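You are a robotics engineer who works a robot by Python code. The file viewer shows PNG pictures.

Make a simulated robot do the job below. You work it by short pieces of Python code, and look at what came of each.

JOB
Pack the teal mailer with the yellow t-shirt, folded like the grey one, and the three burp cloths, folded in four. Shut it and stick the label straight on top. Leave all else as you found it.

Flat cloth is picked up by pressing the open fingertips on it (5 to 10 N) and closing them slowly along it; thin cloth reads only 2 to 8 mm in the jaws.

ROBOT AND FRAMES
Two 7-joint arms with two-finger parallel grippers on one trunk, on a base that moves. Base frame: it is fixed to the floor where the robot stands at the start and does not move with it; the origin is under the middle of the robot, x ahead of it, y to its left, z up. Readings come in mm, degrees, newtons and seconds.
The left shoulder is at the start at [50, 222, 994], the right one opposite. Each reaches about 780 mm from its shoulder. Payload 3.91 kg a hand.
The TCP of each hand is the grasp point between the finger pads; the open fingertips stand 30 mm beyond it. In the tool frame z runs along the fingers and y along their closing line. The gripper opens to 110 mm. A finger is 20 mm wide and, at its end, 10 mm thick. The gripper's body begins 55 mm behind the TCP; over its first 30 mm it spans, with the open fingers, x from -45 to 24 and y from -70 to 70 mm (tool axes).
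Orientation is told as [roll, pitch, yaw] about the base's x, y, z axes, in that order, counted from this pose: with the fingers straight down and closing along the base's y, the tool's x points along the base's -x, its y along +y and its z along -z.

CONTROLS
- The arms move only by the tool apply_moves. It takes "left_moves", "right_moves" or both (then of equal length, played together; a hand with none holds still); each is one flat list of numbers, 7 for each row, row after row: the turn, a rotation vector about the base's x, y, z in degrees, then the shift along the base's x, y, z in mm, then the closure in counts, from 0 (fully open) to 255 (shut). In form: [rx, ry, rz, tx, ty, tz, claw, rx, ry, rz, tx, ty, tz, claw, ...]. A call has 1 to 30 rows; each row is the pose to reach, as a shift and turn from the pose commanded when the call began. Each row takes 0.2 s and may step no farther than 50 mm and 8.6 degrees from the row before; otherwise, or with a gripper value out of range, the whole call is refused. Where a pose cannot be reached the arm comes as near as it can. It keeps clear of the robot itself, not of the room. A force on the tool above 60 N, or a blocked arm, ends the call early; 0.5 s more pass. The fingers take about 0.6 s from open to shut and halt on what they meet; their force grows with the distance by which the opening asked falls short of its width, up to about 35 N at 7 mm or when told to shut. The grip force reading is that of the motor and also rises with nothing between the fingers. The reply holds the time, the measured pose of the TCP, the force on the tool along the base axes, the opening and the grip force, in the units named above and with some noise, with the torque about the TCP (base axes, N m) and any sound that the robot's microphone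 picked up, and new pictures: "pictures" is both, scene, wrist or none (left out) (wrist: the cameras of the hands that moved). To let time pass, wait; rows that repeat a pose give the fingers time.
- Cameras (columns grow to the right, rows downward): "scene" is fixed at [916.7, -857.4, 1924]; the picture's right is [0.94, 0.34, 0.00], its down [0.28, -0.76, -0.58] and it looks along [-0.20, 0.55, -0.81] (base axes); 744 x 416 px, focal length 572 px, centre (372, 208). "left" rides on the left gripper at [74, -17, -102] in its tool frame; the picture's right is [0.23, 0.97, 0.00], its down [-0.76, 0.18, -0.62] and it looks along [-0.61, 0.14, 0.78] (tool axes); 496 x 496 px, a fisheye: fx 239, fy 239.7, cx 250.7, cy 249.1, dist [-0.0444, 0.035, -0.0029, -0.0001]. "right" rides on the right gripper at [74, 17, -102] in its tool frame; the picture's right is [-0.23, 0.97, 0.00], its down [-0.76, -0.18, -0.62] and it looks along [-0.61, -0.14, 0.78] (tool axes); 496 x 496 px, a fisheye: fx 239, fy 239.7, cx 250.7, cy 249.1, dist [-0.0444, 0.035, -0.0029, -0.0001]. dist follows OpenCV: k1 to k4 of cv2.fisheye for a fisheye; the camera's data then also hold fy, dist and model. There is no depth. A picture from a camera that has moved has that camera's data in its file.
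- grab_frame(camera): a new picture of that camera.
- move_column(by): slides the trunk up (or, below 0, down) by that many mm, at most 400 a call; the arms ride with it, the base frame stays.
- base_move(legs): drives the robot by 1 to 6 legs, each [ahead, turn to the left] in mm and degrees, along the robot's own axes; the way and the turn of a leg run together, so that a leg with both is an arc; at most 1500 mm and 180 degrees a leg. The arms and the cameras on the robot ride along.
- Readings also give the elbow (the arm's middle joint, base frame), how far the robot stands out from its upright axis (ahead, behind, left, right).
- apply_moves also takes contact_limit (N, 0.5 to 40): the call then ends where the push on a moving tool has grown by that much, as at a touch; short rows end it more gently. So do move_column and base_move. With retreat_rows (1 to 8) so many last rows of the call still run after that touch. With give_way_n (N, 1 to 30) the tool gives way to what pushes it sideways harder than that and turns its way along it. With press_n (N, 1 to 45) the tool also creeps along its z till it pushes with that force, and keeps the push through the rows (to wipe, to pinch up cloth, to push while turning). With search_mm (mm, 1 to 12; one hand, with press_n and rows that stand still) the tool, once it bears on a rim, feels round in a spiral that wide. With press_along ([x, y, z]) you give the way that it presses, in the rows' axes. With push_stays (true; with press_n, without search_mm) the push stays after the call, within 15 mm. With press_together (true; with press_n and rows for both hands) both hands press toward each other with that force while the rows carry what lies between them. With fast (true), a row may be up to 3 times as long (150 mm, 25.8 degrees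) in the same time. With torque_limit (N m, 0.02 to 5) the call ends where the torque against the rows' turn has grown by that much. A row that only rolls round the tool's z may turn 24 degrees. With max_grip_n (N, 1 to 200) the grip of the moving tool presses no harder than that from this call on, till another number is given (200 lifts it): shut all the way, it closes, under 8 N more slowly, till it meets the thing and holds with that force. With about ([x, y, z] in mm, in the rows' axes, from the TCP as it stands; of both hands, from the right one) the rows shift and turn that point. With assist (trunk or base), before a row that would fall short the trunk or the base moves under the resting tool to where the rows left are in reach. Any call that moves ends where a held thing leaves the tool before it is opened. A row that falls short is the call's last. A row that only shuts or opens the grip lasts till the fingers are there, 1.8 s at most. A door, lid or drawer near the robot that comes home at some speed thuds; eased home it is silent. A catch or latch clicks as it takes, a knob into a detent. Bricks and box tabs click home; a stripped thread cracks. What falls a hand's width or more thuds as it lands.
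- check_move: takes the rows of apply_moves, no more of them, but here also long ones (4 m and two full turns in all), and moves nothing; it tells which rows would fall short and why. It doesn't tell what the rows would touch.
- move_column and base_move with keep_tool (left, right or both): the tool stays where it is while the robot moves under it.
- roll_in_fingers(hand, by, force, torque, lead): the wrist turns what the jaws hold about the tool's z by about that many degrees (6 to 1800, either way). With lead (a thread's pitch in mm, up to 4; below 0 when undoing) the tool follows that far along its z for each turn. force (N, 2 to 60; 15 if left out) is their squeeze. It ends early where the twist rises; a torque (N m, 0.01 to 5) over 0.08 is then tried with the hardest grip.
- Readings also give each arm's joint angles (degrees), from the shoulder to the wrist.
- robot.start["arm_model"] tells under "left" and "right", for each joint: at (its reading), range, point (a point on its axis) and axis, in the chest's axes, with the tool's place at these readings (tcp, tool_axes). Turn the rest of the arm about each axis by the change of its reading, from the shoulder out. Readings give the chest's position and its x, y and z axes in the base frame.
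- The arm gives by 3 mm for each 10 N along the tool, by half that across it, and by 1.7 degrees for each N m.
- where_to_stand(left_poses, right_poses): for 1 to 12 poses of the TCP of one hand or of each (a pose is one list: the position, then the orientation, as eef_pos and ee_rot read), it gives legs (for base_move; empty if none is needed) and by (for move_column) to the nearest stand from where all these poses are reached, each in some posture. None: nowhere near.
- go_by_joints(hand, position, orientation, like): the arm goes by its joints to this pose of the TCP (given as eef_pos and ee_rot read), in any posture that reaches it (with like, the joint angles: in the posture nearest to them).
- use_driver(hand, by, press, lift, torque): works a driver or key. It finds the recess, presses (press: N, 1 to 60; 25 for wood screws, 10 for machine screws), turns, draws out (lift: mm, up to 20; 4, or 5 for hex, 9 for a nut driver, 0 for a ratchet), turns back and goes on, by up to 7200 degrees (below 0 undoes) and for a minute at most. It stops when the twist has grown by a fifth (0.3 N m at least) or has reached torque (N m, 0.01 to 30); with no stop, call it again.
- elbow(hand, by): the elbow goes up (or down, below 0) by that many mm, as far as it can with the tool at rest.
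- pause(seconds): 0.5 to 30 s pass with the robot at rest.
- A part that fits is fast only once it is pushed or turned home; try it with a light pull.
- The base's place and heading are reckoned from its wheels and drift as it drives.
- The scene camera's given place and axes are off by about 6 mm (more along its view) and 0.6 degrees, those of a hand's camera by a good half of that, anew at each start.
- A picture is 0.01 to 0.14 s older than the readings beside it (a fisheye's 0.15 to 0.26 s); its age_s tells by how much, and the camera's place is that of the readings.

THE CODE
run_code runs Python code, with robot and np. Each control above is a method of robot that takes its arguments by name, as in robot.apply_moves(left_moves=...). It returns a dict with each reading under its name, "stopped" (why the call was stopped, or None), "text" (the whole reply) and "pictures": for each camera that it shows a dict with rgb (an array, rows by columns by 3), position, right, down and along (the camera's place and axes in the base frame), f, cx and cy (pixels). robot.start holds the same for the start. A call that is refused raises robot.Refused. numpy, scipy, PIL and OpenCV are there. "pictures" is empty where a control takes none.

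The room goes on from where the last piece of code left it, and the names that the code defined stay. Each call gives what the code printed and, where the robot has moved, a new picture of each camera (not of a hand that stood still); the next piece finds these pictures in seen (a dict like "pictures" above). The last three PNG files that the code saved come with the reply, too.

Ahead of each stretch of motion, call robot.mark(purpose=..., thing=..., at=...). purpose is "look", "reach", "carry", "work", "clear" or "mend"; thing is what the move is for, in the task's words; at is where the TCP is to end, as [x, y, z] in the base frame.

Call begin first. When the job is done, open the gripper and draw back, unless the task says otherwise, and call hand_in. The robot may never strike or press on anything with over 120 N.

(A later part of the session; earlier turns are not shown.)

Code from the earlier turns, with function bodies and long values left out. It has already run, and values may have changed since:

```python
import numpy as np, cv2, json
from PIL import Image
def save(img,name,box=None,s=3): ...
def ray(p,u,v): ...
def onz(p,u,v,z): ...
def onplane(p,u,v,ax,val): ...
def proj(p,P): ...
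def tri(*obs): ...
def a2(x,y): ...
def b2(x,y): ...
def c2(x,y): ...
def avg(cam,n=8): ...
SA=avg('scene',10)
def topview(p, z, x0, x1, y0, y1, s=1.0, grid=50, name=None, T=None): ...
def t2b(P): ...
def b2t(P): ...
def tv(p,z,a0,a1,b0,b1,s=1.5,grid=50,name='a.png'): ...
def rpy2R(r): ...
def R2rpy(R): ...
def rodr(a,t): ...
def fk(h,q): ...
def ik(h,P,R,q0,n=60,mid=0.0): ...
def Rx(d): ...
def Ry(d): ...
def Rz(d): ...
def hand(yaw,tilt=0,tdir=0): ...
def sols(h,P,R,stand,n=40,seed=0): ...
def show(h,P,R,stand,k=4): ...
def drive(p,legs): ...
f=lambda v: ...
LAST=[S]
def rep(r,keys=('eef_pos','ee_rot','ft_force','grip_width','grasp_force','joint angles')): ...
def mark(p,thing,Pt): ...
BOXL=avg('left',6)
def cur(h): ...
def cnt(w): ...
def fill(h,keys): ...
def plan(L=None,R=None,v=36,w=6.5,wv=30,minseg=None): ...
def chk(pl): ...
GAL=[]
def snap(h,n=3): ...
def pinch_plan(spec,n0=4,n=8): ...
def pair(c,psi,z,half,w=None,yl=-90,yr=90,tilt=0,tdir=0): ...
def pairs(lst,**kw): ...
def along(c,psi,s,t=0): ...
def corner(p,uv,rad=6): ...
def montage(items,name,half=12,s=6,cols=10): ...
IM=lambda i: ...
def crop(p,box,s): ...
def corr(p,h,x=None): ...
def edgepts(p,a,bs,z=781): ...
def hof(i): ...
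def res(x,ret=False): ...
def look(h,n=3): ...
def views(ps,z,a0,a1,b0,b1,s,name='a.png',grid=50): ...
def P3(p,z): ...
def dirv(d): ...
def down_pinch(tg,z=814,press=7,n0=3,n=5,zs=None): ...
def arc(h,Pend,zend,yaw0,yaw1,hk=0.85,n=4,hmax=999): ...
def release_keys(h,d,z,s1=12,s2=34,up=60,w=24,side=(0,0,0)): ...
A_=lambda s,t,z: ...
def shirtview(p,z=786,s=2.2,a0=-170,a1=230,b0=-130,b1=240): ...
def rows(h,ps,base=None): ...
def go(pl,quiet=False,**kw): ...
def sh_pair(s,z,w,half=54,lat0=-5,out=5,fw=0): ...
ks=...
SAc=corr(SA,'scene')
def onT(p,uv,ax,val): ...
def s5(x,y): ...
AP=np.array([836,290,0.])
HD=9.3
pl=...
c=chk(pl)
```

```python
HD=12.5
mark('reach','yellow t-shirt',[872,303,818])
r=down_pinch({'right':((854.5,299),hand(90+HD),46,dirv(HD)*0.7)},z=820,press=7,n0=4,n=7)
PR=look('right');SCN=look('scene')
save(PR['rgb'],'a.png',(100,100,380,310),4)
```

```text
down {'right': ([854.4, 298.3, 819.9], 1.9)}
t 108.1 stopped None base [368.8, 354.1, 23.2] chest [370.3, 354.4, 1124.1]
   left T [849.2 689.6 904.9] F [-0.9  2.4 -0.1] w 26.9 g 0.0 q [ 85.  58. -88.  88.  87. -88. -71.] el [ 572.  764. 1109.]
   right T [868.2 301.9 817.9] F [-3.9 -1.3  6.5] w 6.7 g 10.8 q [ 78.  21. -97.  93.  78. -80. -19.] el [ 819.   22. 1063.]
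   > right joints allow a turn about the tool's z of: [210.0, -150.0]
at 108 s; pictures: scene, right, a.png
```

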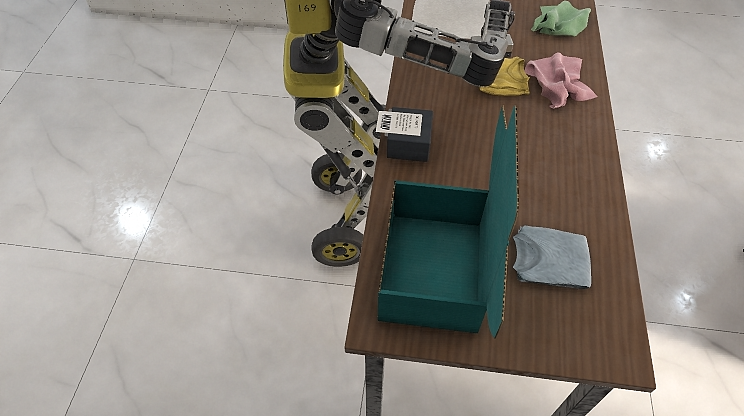

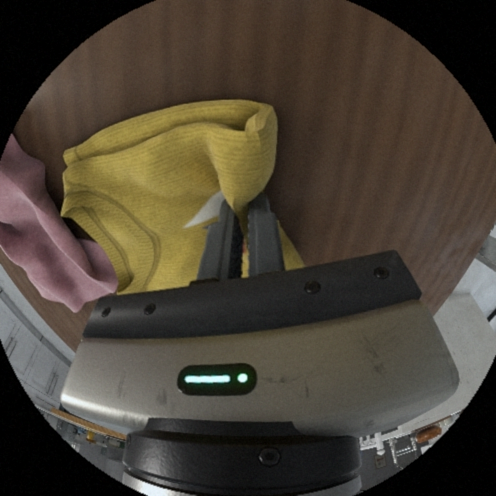

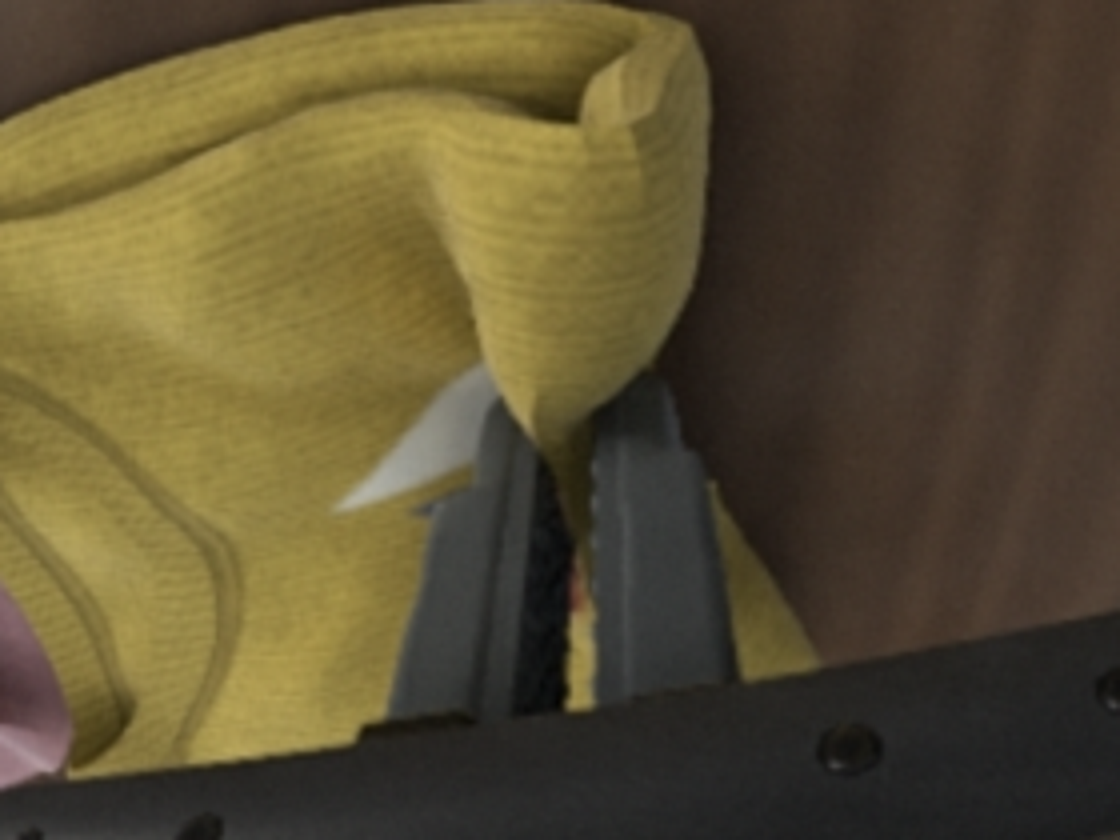

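```python
pl=plan(R=[([868,300,880],),([845,280,985],hand(96)),([790,120,1068],hand(70)),([770,-150,1082],hand(28)),([768,-425,1065],hand(0))],v=30)
c=chk(pl)
```

```text
check 32 rows: right hand would fall short: row 18, 19, 20, 21, 22, 23, 24, 25, 26, 27, 28, 29, 30 (row 18: joint 6 at its end (1 is at the shoulder); short by 25.0 mm and 4.0 degrees; another posture of the arm reaches the last pose; with assist the robot looks for a place from which the rows are in reach)
at 108 s; pictures: scene
```

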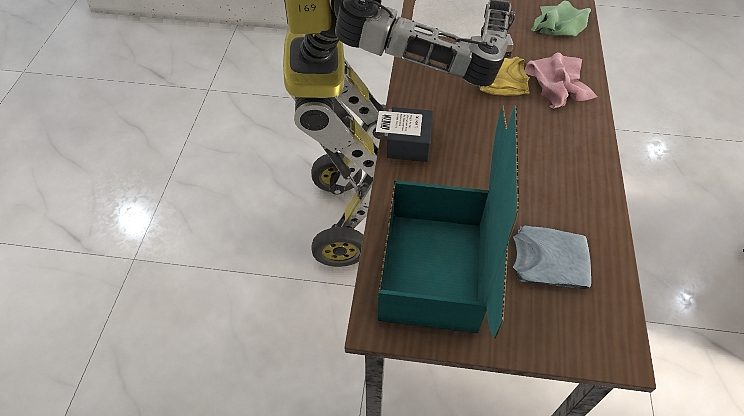

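```python
def hl(yaw,t): return hand(yaw,t,yaw-90)
for t in (25,35):
    pl=plan(R=[([868,300,880],),([850,280,980],hl(96,10)),([805,110,1062],hl(70,t)),([775,-160,1076],hl(25,t)),([768,-435,1060],hl(0,t*0.8))],v=32)
    c=chk(pl)
    if c.get('every row is in reach') is not None: break
print(t)
```

```text
check 30 rows: right hand would fall short: row 18, 19, 20, 21, 22, 23, 24, 25, 26, 27, 28, 29, 30 (row 18: joint 1, 6 at its end (1 is at the shoulder); short by 29.0 mm and 5.0 degrees; another posture of the arm reaches the last pose; with assist the robot looks for a place from which the rows are in reach)
check 30 rows: right hand would fall short: row 13, 14, 15, 16, 17, 18, 19, 20, 21, 22, 23, 24, 25, 26, 27, 28, 29, 30 (row 13: joint 4 at its end (1 is at the shoulder); short by 28.0 mm and 4.0 degrees; another posture of the arm reaches the last pose; with assist the robot looks for a place from which the rows are in reach)
35
at 108 s; pictures: scene
```

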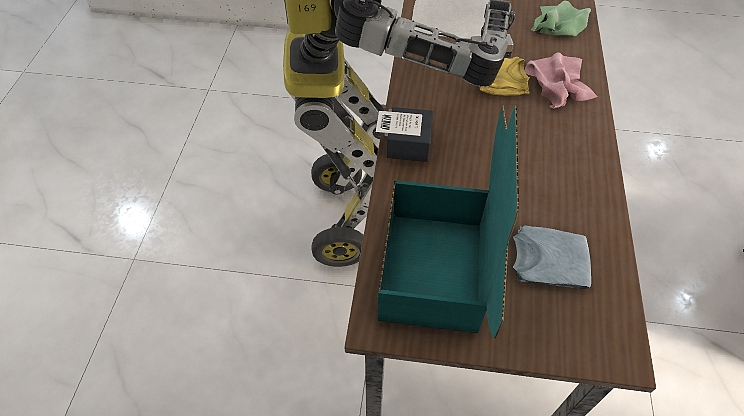

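```python
mark('carry','yellow t-shirt',[768,-430,1060])
pl=plan(R=[([870,300,880],),([862,275,985],hl(96,4)),([850,200,1072],hl(75,10))],v=30)
c=chk(pl)
if c.get('every row is in reach') is not None:
    r=go(pl,quiet=True)
    r=robot.base_move(legs=[[0,-25]]);rep(r)
    pl=plan(R=[([775,-200,1078],hl(18,14)),([768,-430,1060],hl(0,18))],v=32)
    c=chk(pl)
    SCN=look('scene');save(SCN['rgb'],'a.png',(330,20,600,250),4)
```

```text
check 11 rows: every row is in reach
t 113.1 stopped None base [370.3, 355.5, -1.6] chest [370.7, 354.5, 1123.8]
   left T [989.2 478.6 904.7] F [1.2 2.7 0.1] w 26.9 g 0.0 q [ 85.  58. -88.  88.  87. -88. -71.] el [ 768.  662. 1109.]
   right T [ 785.3   33.4 1072.2] F [-1.9 -0.9  0.5] w 6.2 g 9.5 q [ 108.   40.  -84.  113.  100. -102.   10.] el [ 613. -186. 1202.]
check 16 rows: every row is in reach
at 114 s; pictures: scene, right, left, a.png
```

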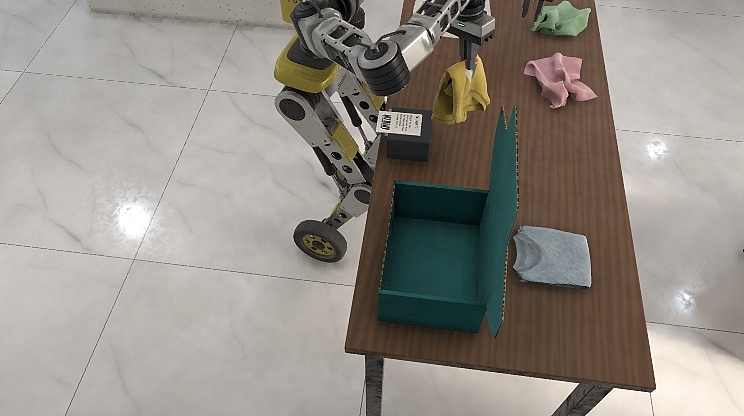

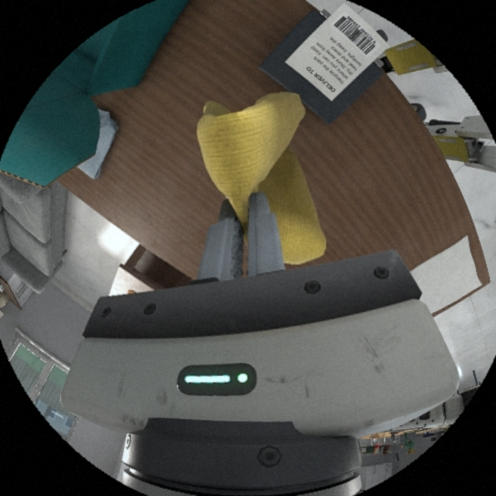

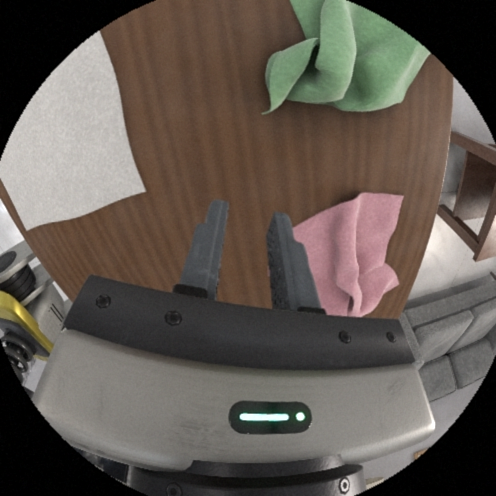

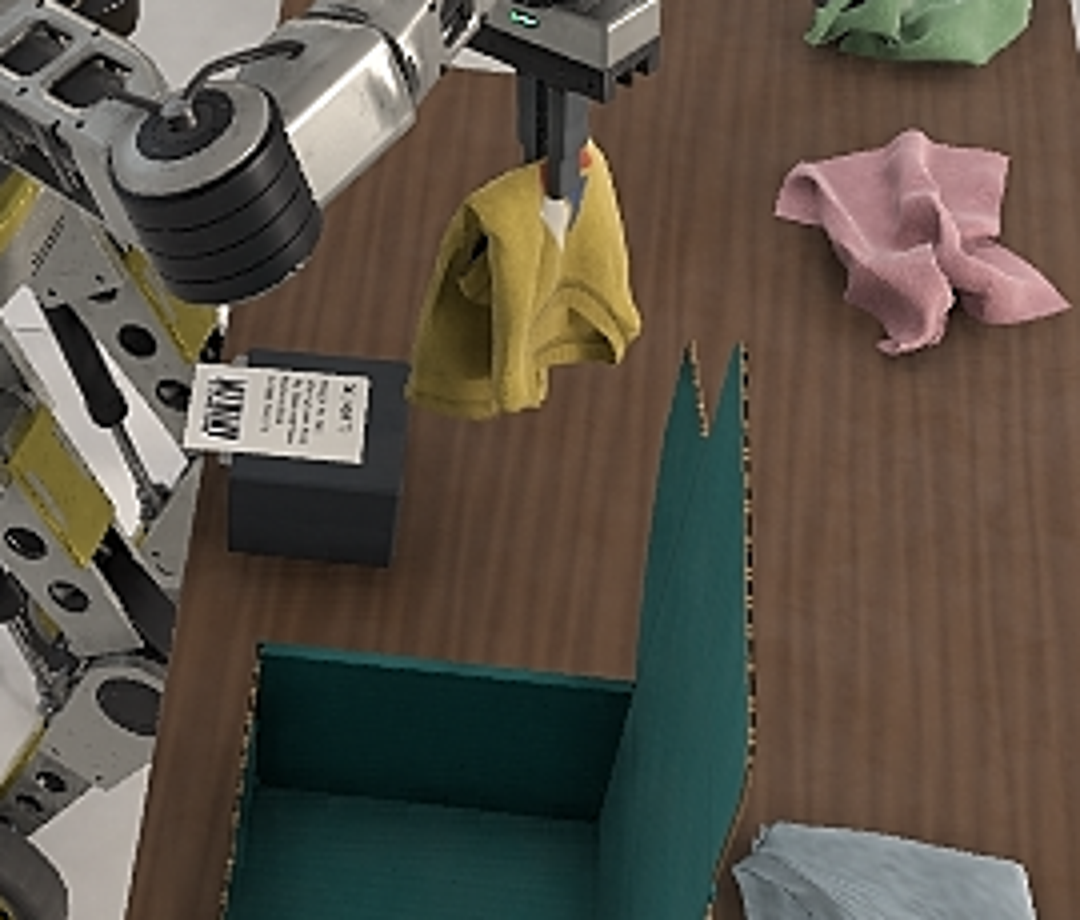

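```python
PL_green=look('left');PR_lid=look('right')
pl=plan(R=[([775,-200,1088],hl(18,14)),([765,-380,1075],hl(2,18)),([763,-432,1010],hl(0,18))],v=32)
c=chk(pl)
if c.get('every row is in reach') is not None:
    r=go(pl);PR=look('right');SCN=look('scene');save(SCN['rgb'],'a.png',(350,120,560,350),5);save(PR['rgb'],'b.png',None,2.2)
```

```text
check 17 rows: every row is in reach
t 118.0 stopped None base [370.3, 355.5, -1.6] chest [370.7, 354.5, 1123.9]
   left T [989.2 478.6 904.7] F [-0.6  2.4  0. ] w 26.9 g 0.0 q [ 85.  58. -88.  88.  87. -88. -71.] el [ 768.  662. 1109.]
   right T [ 762.7 -431.5 1009.6] F [-1.8 -0.9  0.1] w 5.9 g 8.6 q [103.  65. -98.  58.  75. -90. -23.] el [ 504. -249. 1155.]
   > right joints allow a turn about the tool's z of: [190.0, -150.0]
at 120 s; pictures: scene, right, a.png, b.png
```

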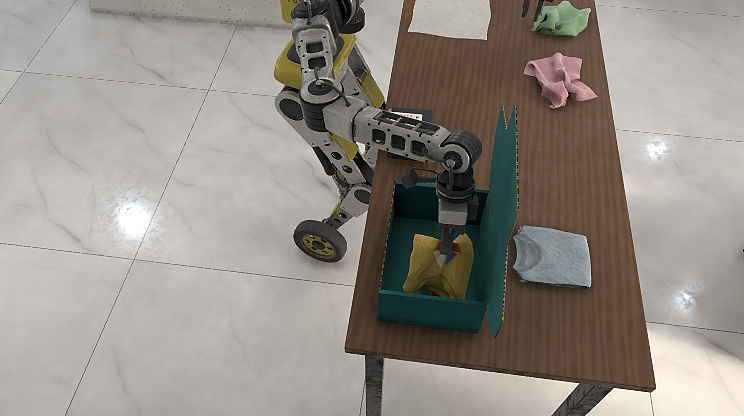

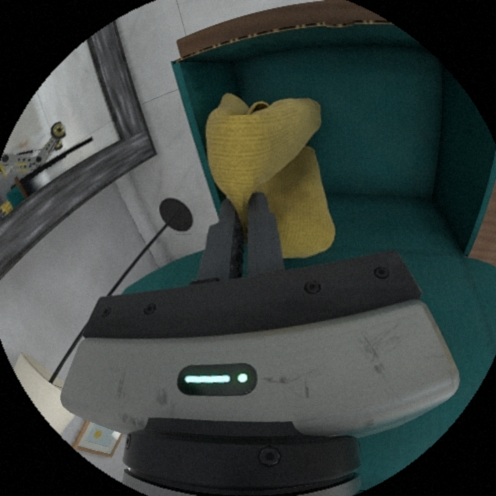

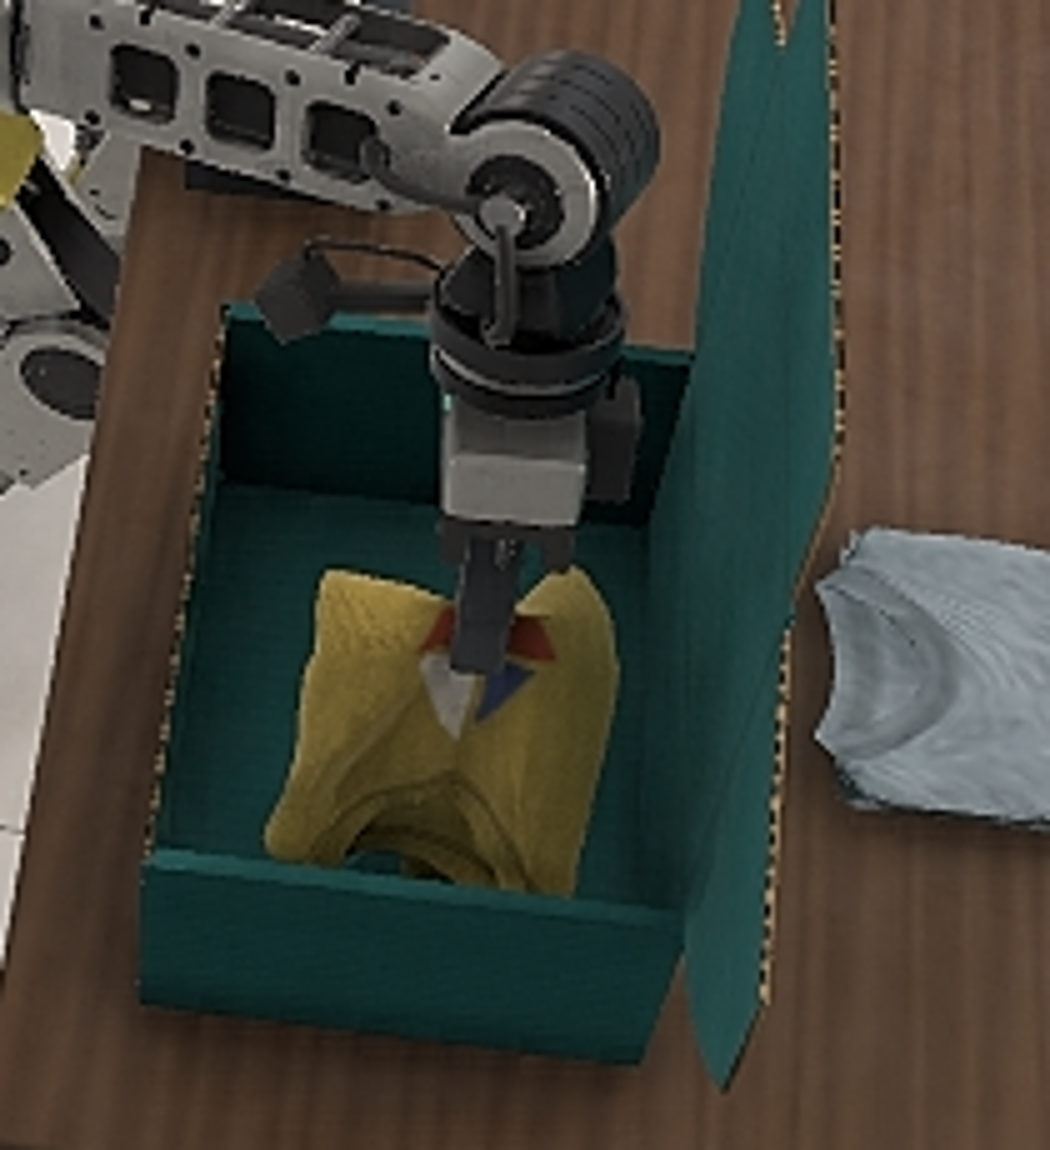

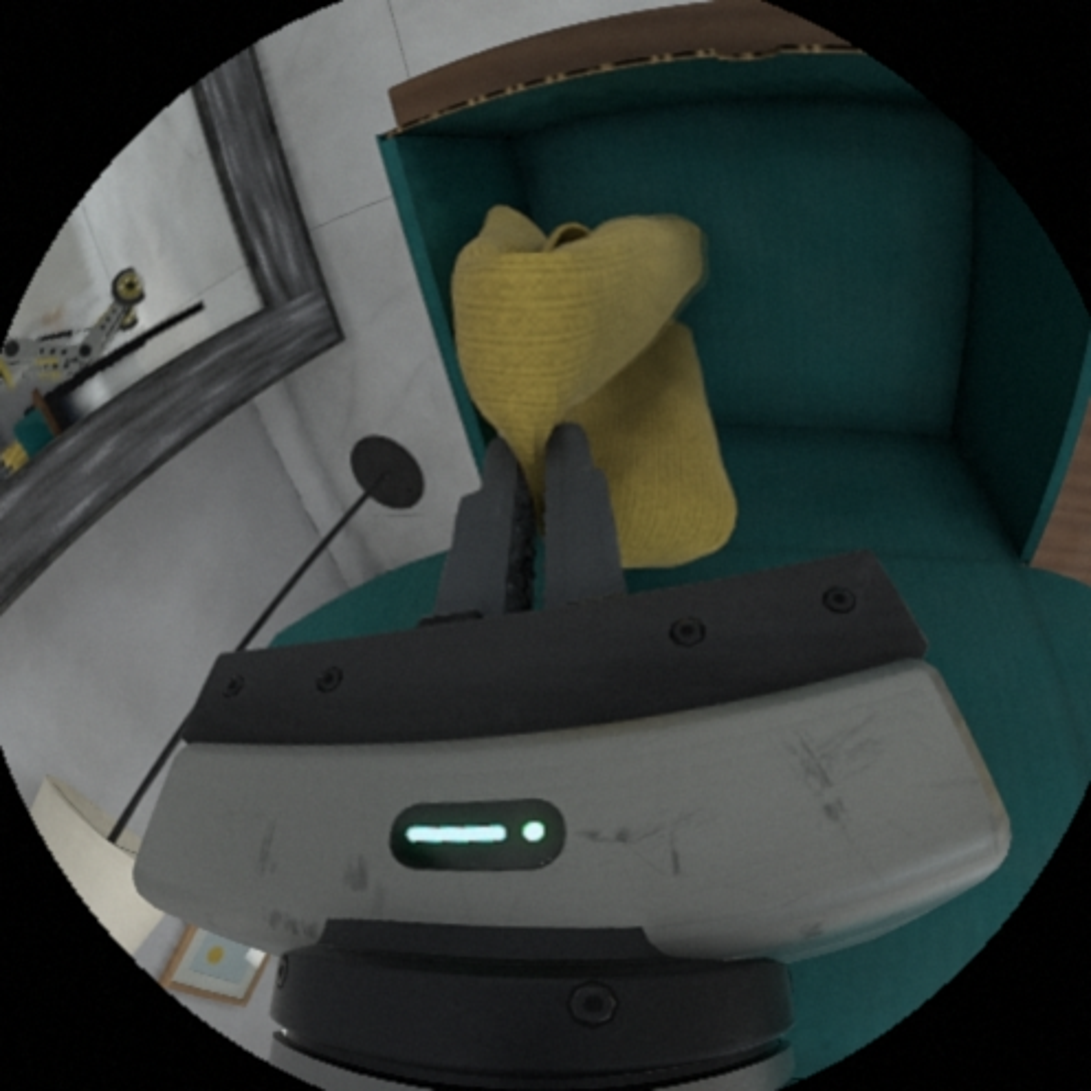

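```python
s22=lambda x,y:(x/2.2-.5,y/2.2-.5)
print('front right top',onT(PR,s22(378,137),2,907),'back left top inner/outer',onT(PR,s22(1022,560),2,907),onT(PR,s22(1035,565),2,907))
print('floor',onT(PR,s22(953,437),2,784),onT(PR,s22(975,140),2,784),onT(PR,s22(512,135),2,784))
print(b2t(tri((PR,*s22(378,137)),(SAc,*b2(157,812)))[0]),b2t(tri((PR,*s22(1035,565)),(SAc,*b2(597,403)))[0]))
s5b=lambda x,y:(350+x/5-.5,120+y/5-.5)
print('fold corners',tri((PR,*s22(735,520)),(SCN,*s5b(575,570))),b2t(tri((PR,*s22(735,520)),(SCN,*s5b(575,570)))[0]),b2t(tri((PR,*s22(700,230)),(SCN,*s5b(328,573)))[0]))
print('shoulder',b2t(tri((PR,*s22(498,208)),(SCN,*s5b(268,845)))[0]))
```

```text
front right top [ 643.5 -511.3  907. ] back left top inner/outer [ 859.2 -231.2  907. ] [ 862.1 -221.2  907. ]
floor [ 857.7 -233.9  784. ] [ 665.7 -232.5  784. ] [ 645. -501.  784.]
[ 647.39403473 -508.80542822  911.2       ] [ 865.38221048 -218.34440634  903.2       ]
fold corners (array([ 869.3, -202.5,  959.7]), [4.1, 4.1]) [ 805.26871789 -385.00783367  959.7       ] [ 708.21226191 -390.93947367  952.8       ]
shoulder [ 693.70590267 -478.98159735  882.2       ]
at 120 s; pictures: none, as the robot has not moved
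```

```python
def tipk(tip,Rr,w=None): return (np.array(tip,float)-30*Rr[:,2],Rr,w)
pl=plan(R=[tipk([760,-472,981],hl(0,20)),tipk([759,-458,958],hl(0,17)),tipk([758,-410,912],hl(0,8)),tipk([758,-355,855],hl(0,-2)),tipk([758,-312,808],hl(0,-6))],v=16,w=3,minseg=[2,2,1,1,1])
c=chk(pl)
if c.get('every row is in reach') is not None:
    mark('carry','yellow t-shirt',[758,-315,838])
    r=go(pl);PR=look('right');SCN=look('scene');save(SCN['rgb'],'a.png',(350,120,560,350),5);save(PR['rgb'],'b.png',None,2.2)
```

```text
check 18 rows: every row is in reach
t 124.1 stopped None base [370.3, 355.5, -1.6] chest [370.8, 354.5, 1124.6]
   left T [989.2 478.6 904.6] F [-0.2  2.6  0.2] w 26.9 g 0.1 q [ 85.  58. -88.  88.  87. -87. -71.] el [ 768.  662. 1109.]
   right T [ 758.2 -315.1  837.5] F [-1.8 -2.   1. ] w 4.8 g 34.4 q [ 81.  68. -96.  69.  98. -76. -14.] el [ 492. -253. 1101.]
   > right joints allow a turn about the tool's z of: [180.0, -150.0]
at 124 s; pictures: scene, right, a.png, b.png
```

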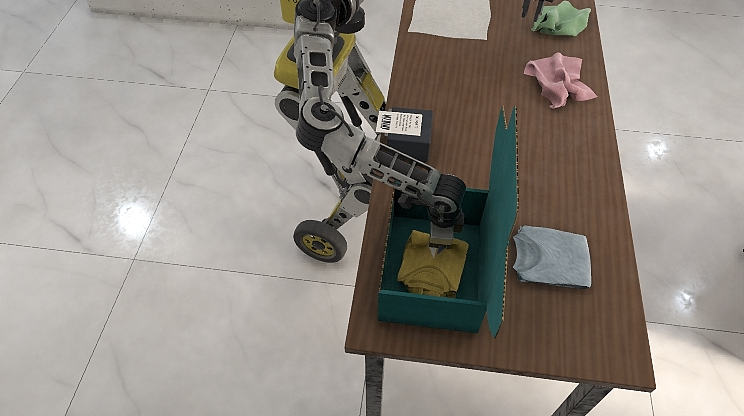

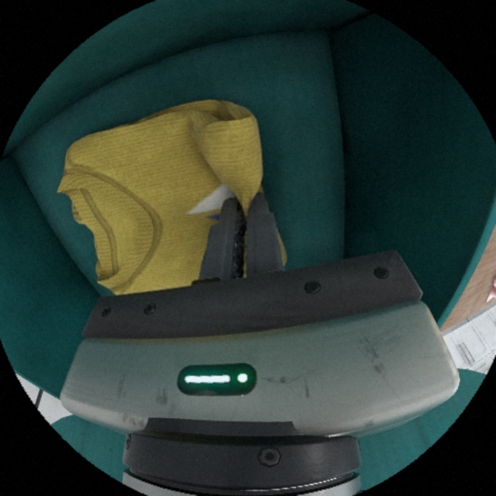

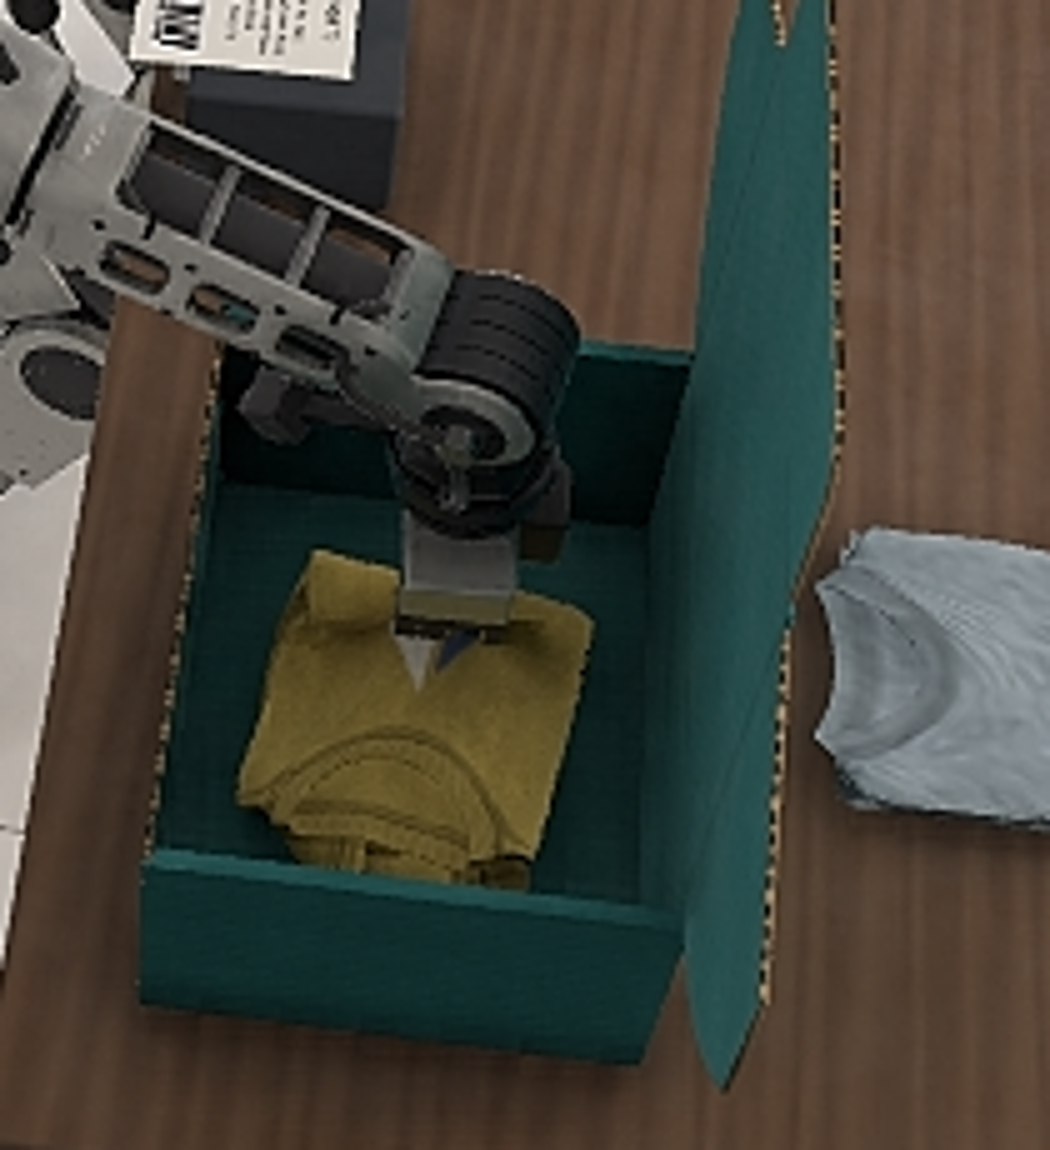

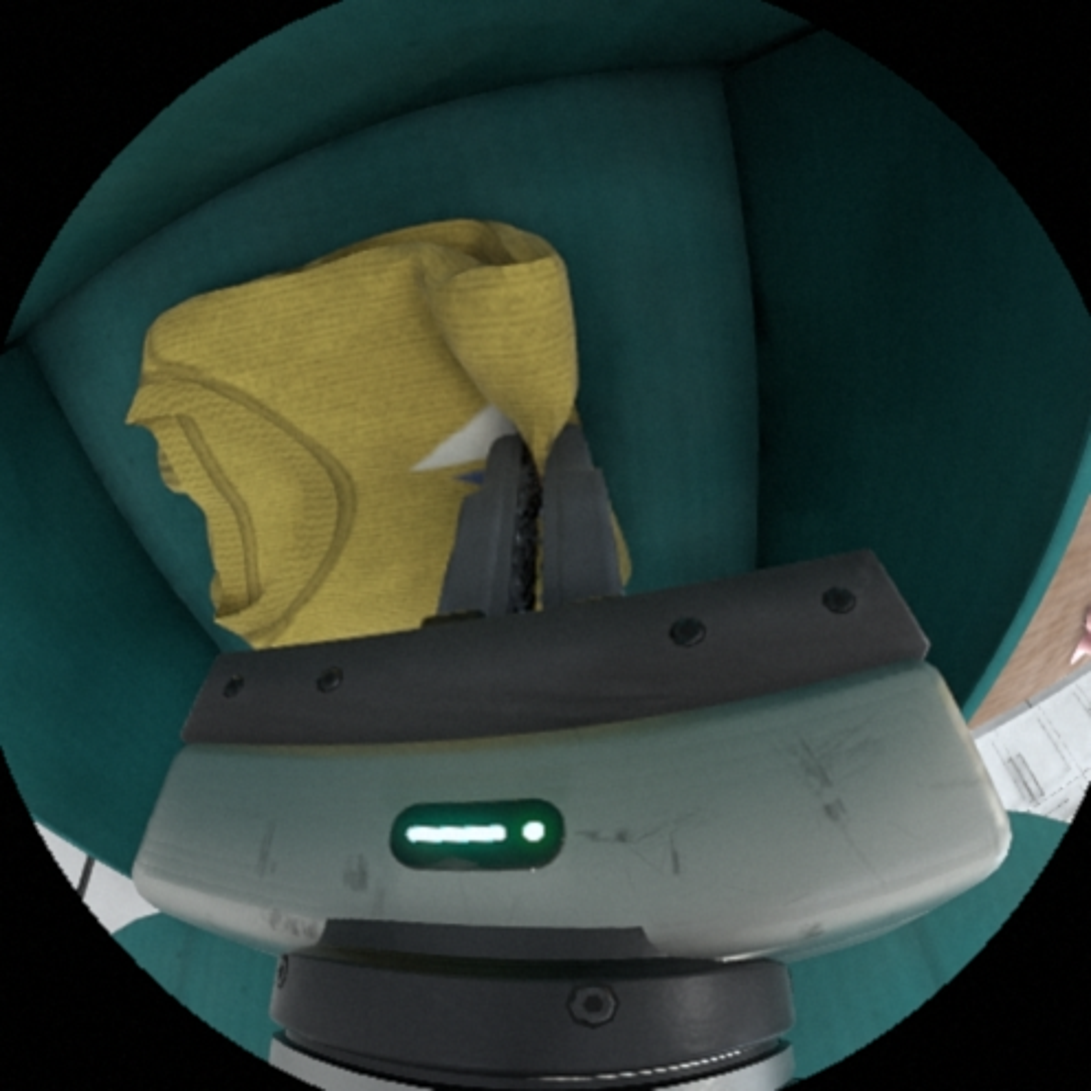

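```python
pl=plan(R=[tipk([758,-299,804],hl(0,-11),32),tipk([758,-280,812],hl(0,-24),32),tipk([758,-290,880],hl(0,-14),32),tipk([758,-310,935],hl(0,-4),32)],v=20,w=5,wv=9)
c=chk(pl)
if c.get('every row is in reach') is not None:
    mark('clear','yellow t-shirt',[758,-312,965])
    r=go(pl);PR=look('right');SCN=look('scene');save(SCN['rgb'],'a.png',(350,120,610,350),5);views([PR],800,630,880,-520,-200,3.5,'b.png',25)
```

```text
check 14 rows: every row is in reach
t 127.4 stopped None base [370.3, 355.5, -1.6] chest [370.8, 354.4, 1125.8]
   left T [989.3 478.5 904.5] F [0.  3.3 0.6] w 26.9 g 0.0 q [ 84.  58. -87.  88.  87. -88. -71.] el [ 768.  662. 1108.]
   right T [ 757.7 -312.9  966.2] F [-1.8 -1.2 -0.9] w 32.2 g 0.0 q [ 94.  71. -90.  75.  94. -95. -10.] el [ 477. -257. 1134.]
   > right joints allow a turn about the tool's z of: [180.0, -160.0]
at 127 s; pictures: scene, right, a.png, b.png
```

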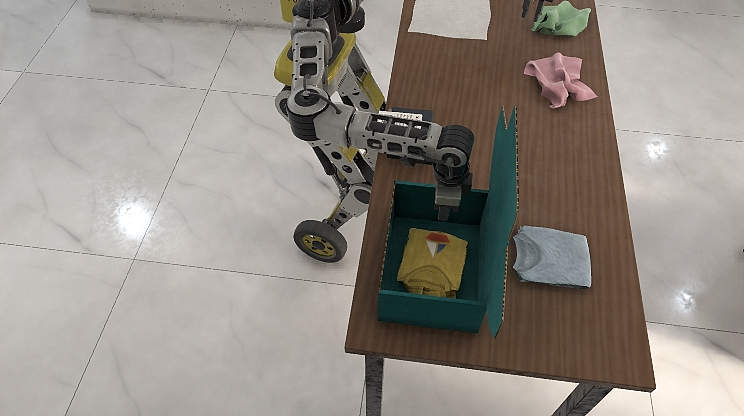

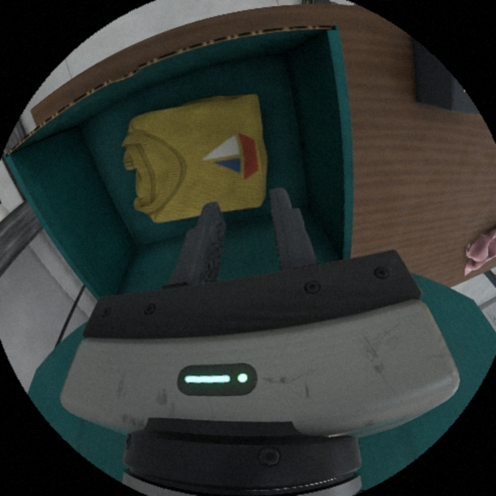

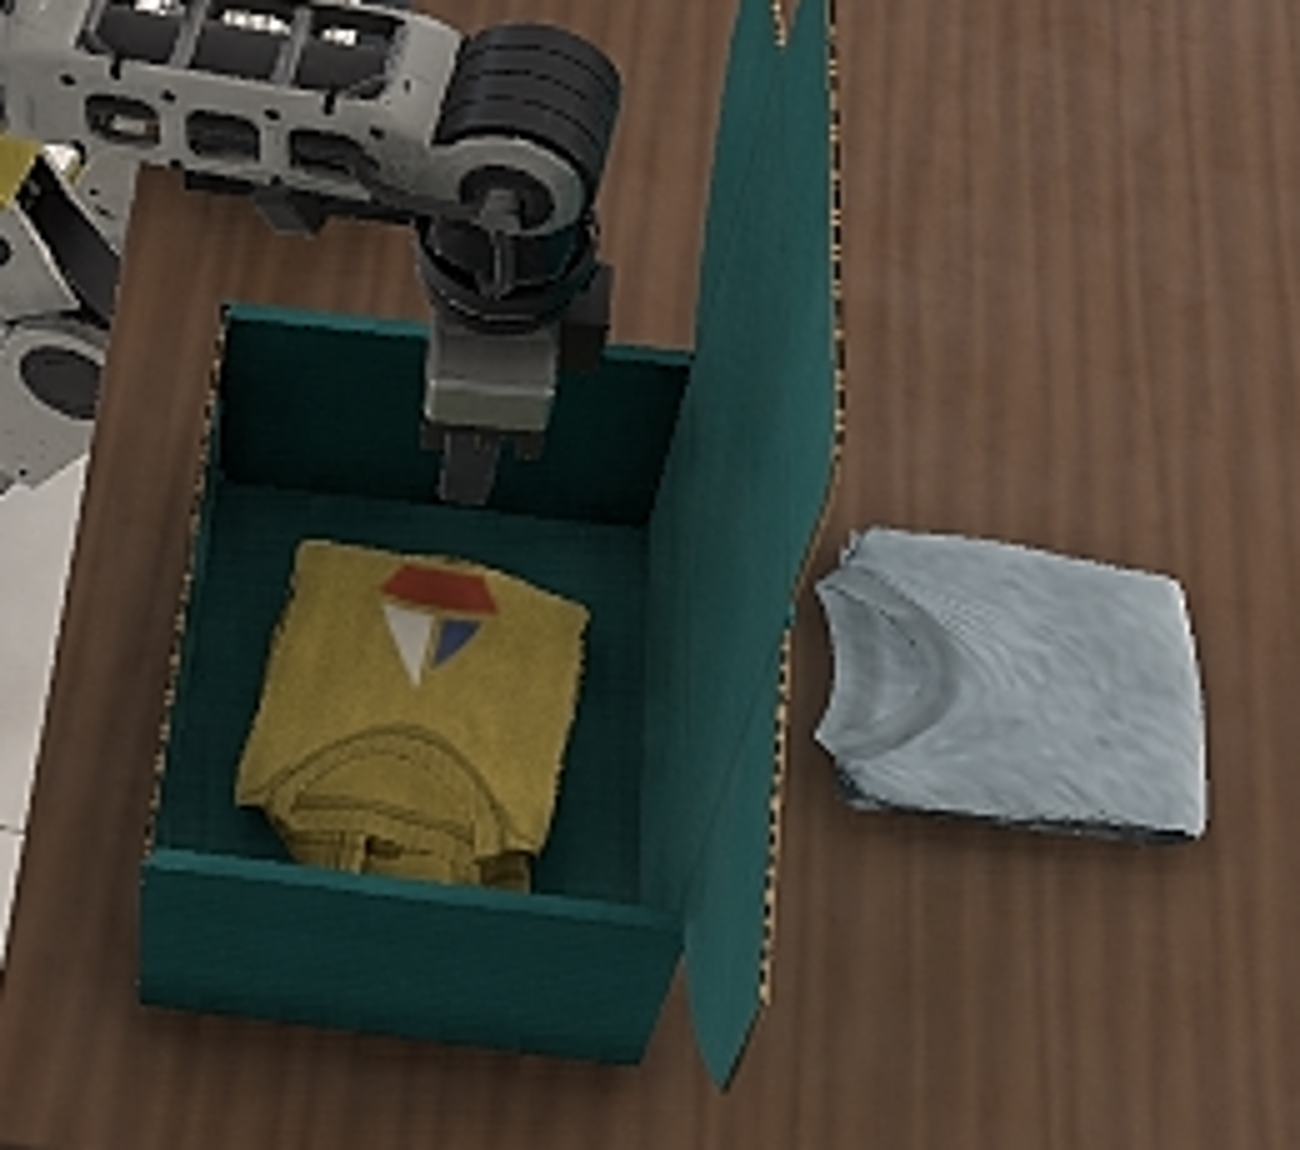

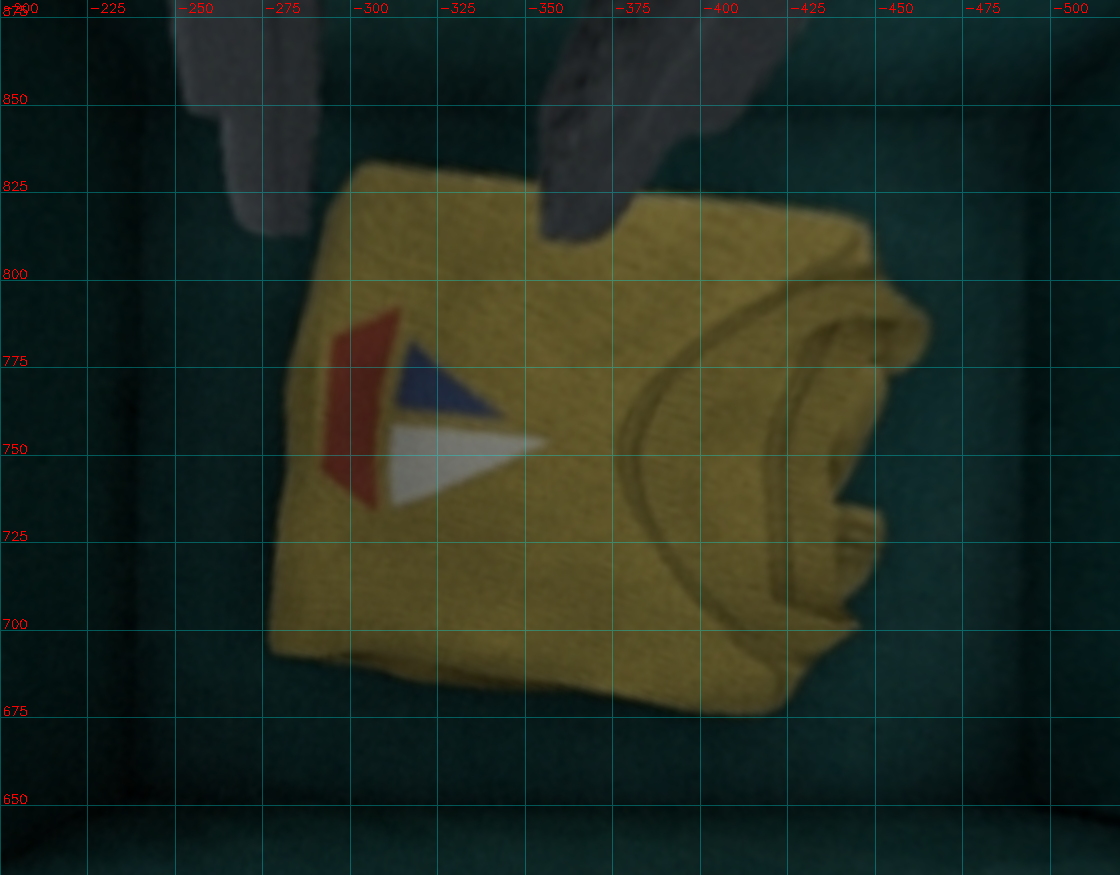

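```python
def stand():
    x,y,hd=LAST[0]['robot x, y, heading']; return np.r_[b2t([x,y,0])[:2],hd-12.44]
def preturn(P,yaw,turn):
    """pose now that becomes (P,yaw) after an in-place turn"""
    s=stand();c=np.array([s[0],s[1],0]);return (c+Rz(-turn)@(np.array(P,float)-c),hand(yaw-turn))
TURN=46
Lp=preturn([860,716,885],-90,TURN);Rp=preturn([856,505,885],90,TURN);print(stand(),Lp[0],Rp[0])
pl=plan(L=[([1010,420,905],),([1040,340,895],),(Lp[0],Lp[1],28)],R=[([760,-150,985],hand(10)),([815,30,950],hand(30)),(Rp[0],Rp[1],28)],v=40)
c=chk(pl)
if c.get('every row is in reach') is not None:
    mark('reach','white burp cloth',[856,505,885]);r=go(pl,quiet=True)
    PLp=look('left');PRp=look('right')
    r=robot.base_move(legs=[[0,TURN]]);rep(r);PL=look('left');PR=look('right')
    views([PL,PR],782,590,930,450,780,2.4,'a.png',25)
    save(PLp['rgb'],'b.png',None,2.2)
```

```text
[438.18692995 267.3846563  -14.04      ] [1053.9097816   275.59213033  885.        ] [899.35045024 131.89657336 885.        ]
check 14 rows: every row is in reach
t 137.0 stopped stopped in leg 1: the robot was blocked (the scanner: something stands in the base's way); the commanded pose is now the measured one base [369.2, 356.1, 35.6] chest [370.7, 354.4, 1124.2]
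   left T [923.  646.2 885.4] F [-2.4  2.3  0.9] w 26.9 g 0.1 q [ 84.  17. -87.  48.  85. -87. -91.] el [ 636.  666. 1094.]
   right T [886.8 438.6 884.3] F [-1.5 -2.1  0.9] w 29.1 g 0.2 q [ 87.  13. -95.  78.  88. -84.   7.] el [ 860.  153. 1107.]
   > stops so far: 1 | stopped in leg 1: the robot was blocked (the scanner: something stands in the base's way); the commanded pose is now the measured one
at 137 s; pictures: scene, right, left, a.png, b.png
```

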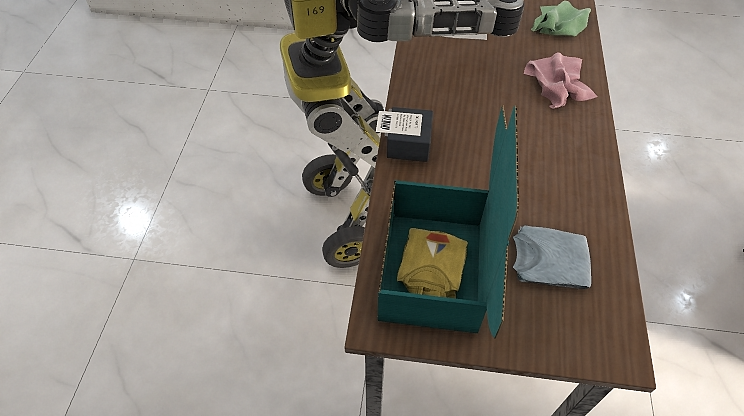

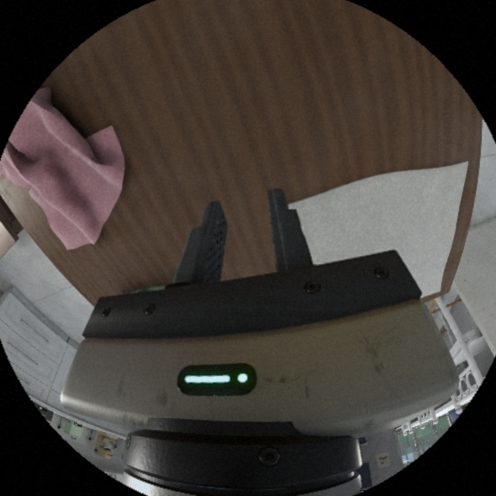

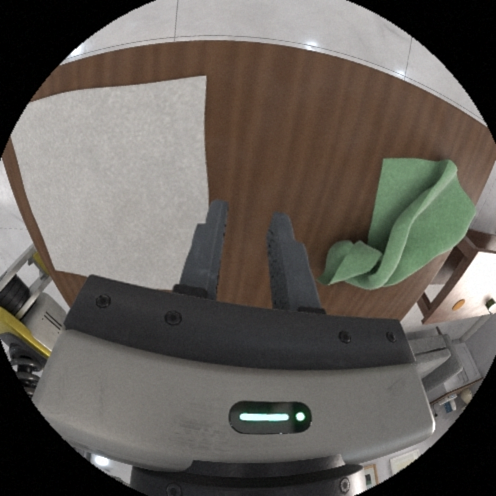

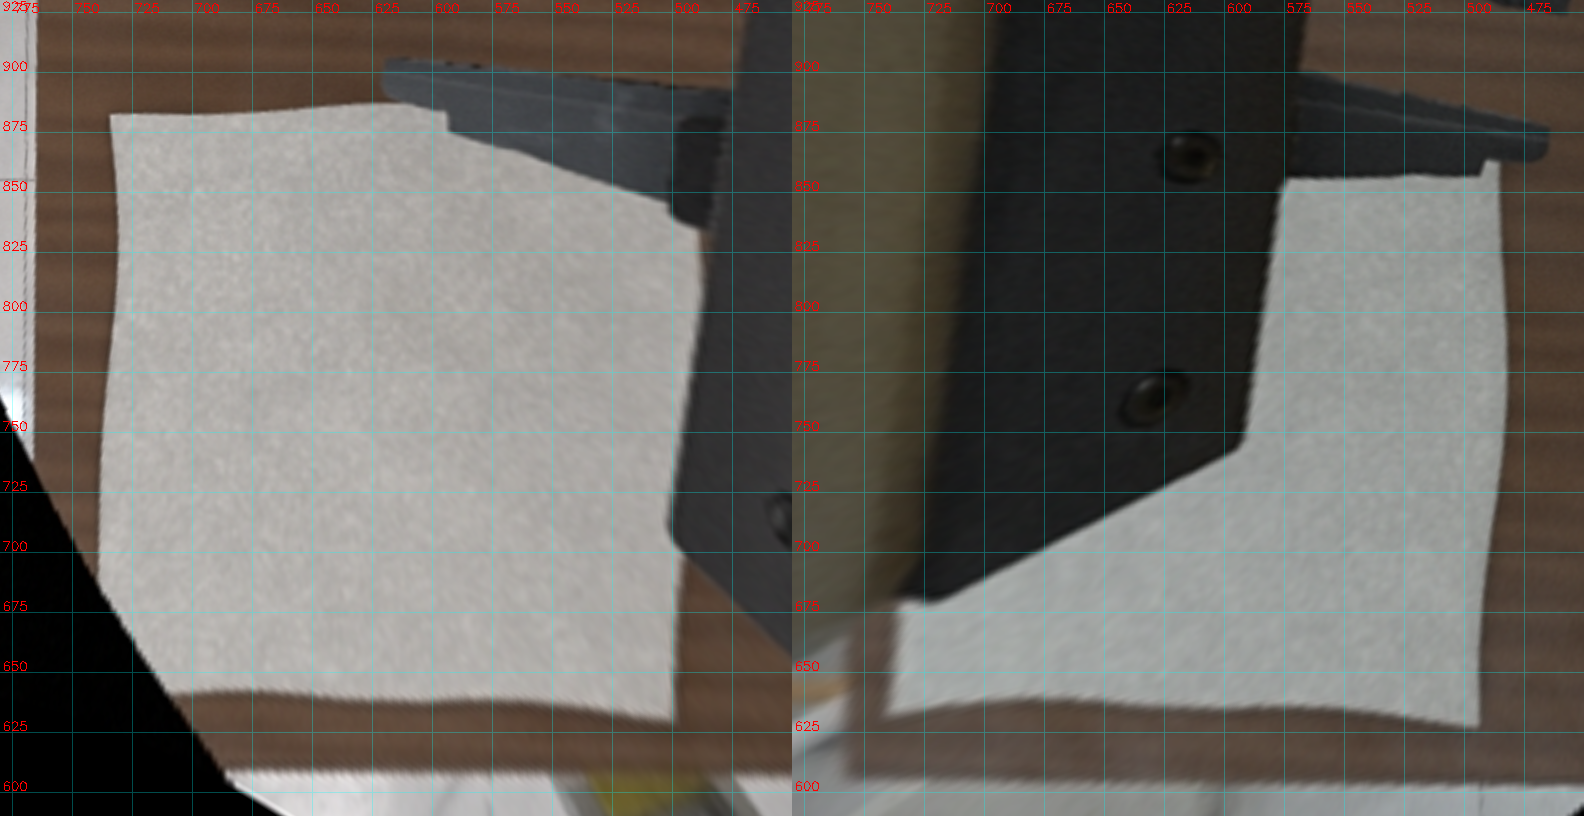

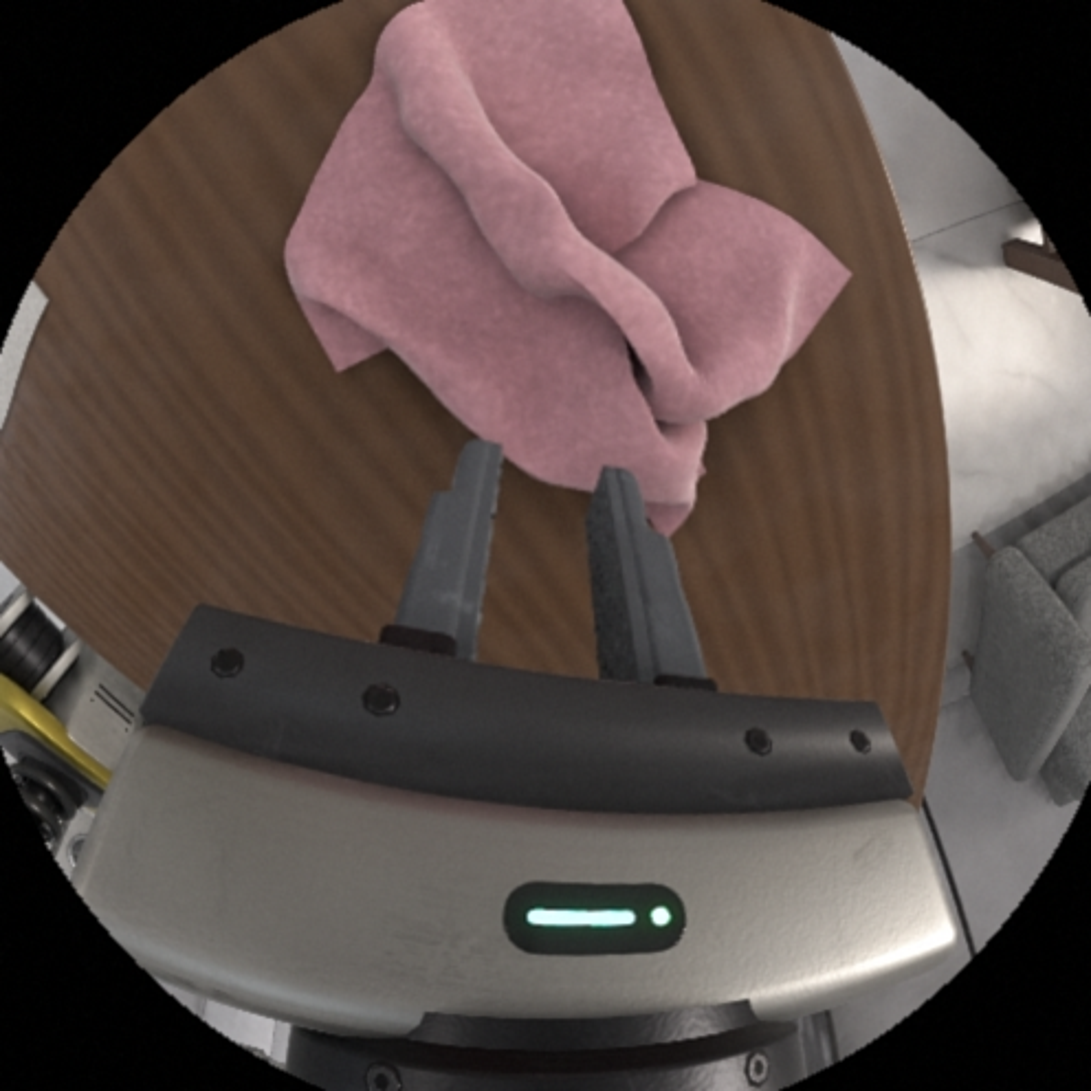

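```python
SCN=look('scene',4)
d=np.abs(SCN['rgb'].astype(float)-SA['rgb']).mean(2);print('table corner diff',d[340:400,630:660].mean(),d[330:360,340:360].mean())
pl=plan(L=[([868,712,850],hand(-90),28),([863,716,828],)],R=[([860,500,850],hand(91),28),([857,504,828],)],v=28)
c=chk(pl)
if c.get('every row is in reach') is not None:
    mark('reach','white burp cloth',[857,504,811]);r=go(pl,quiet=True);PL=look('left');PR=look('right')
    Image.fromarray(np.hstack([tv(PL,782,810,930,650,770,6,10,None),tv(PR,782,810,930,450,570,6,10,None)])).save('a.png')
```

```text
table corner diff 1.8516666666666666 6.3166666666666655
check 6 rows: every row is in reach
at 139 s; pictures: scene, right, left, a.png
```

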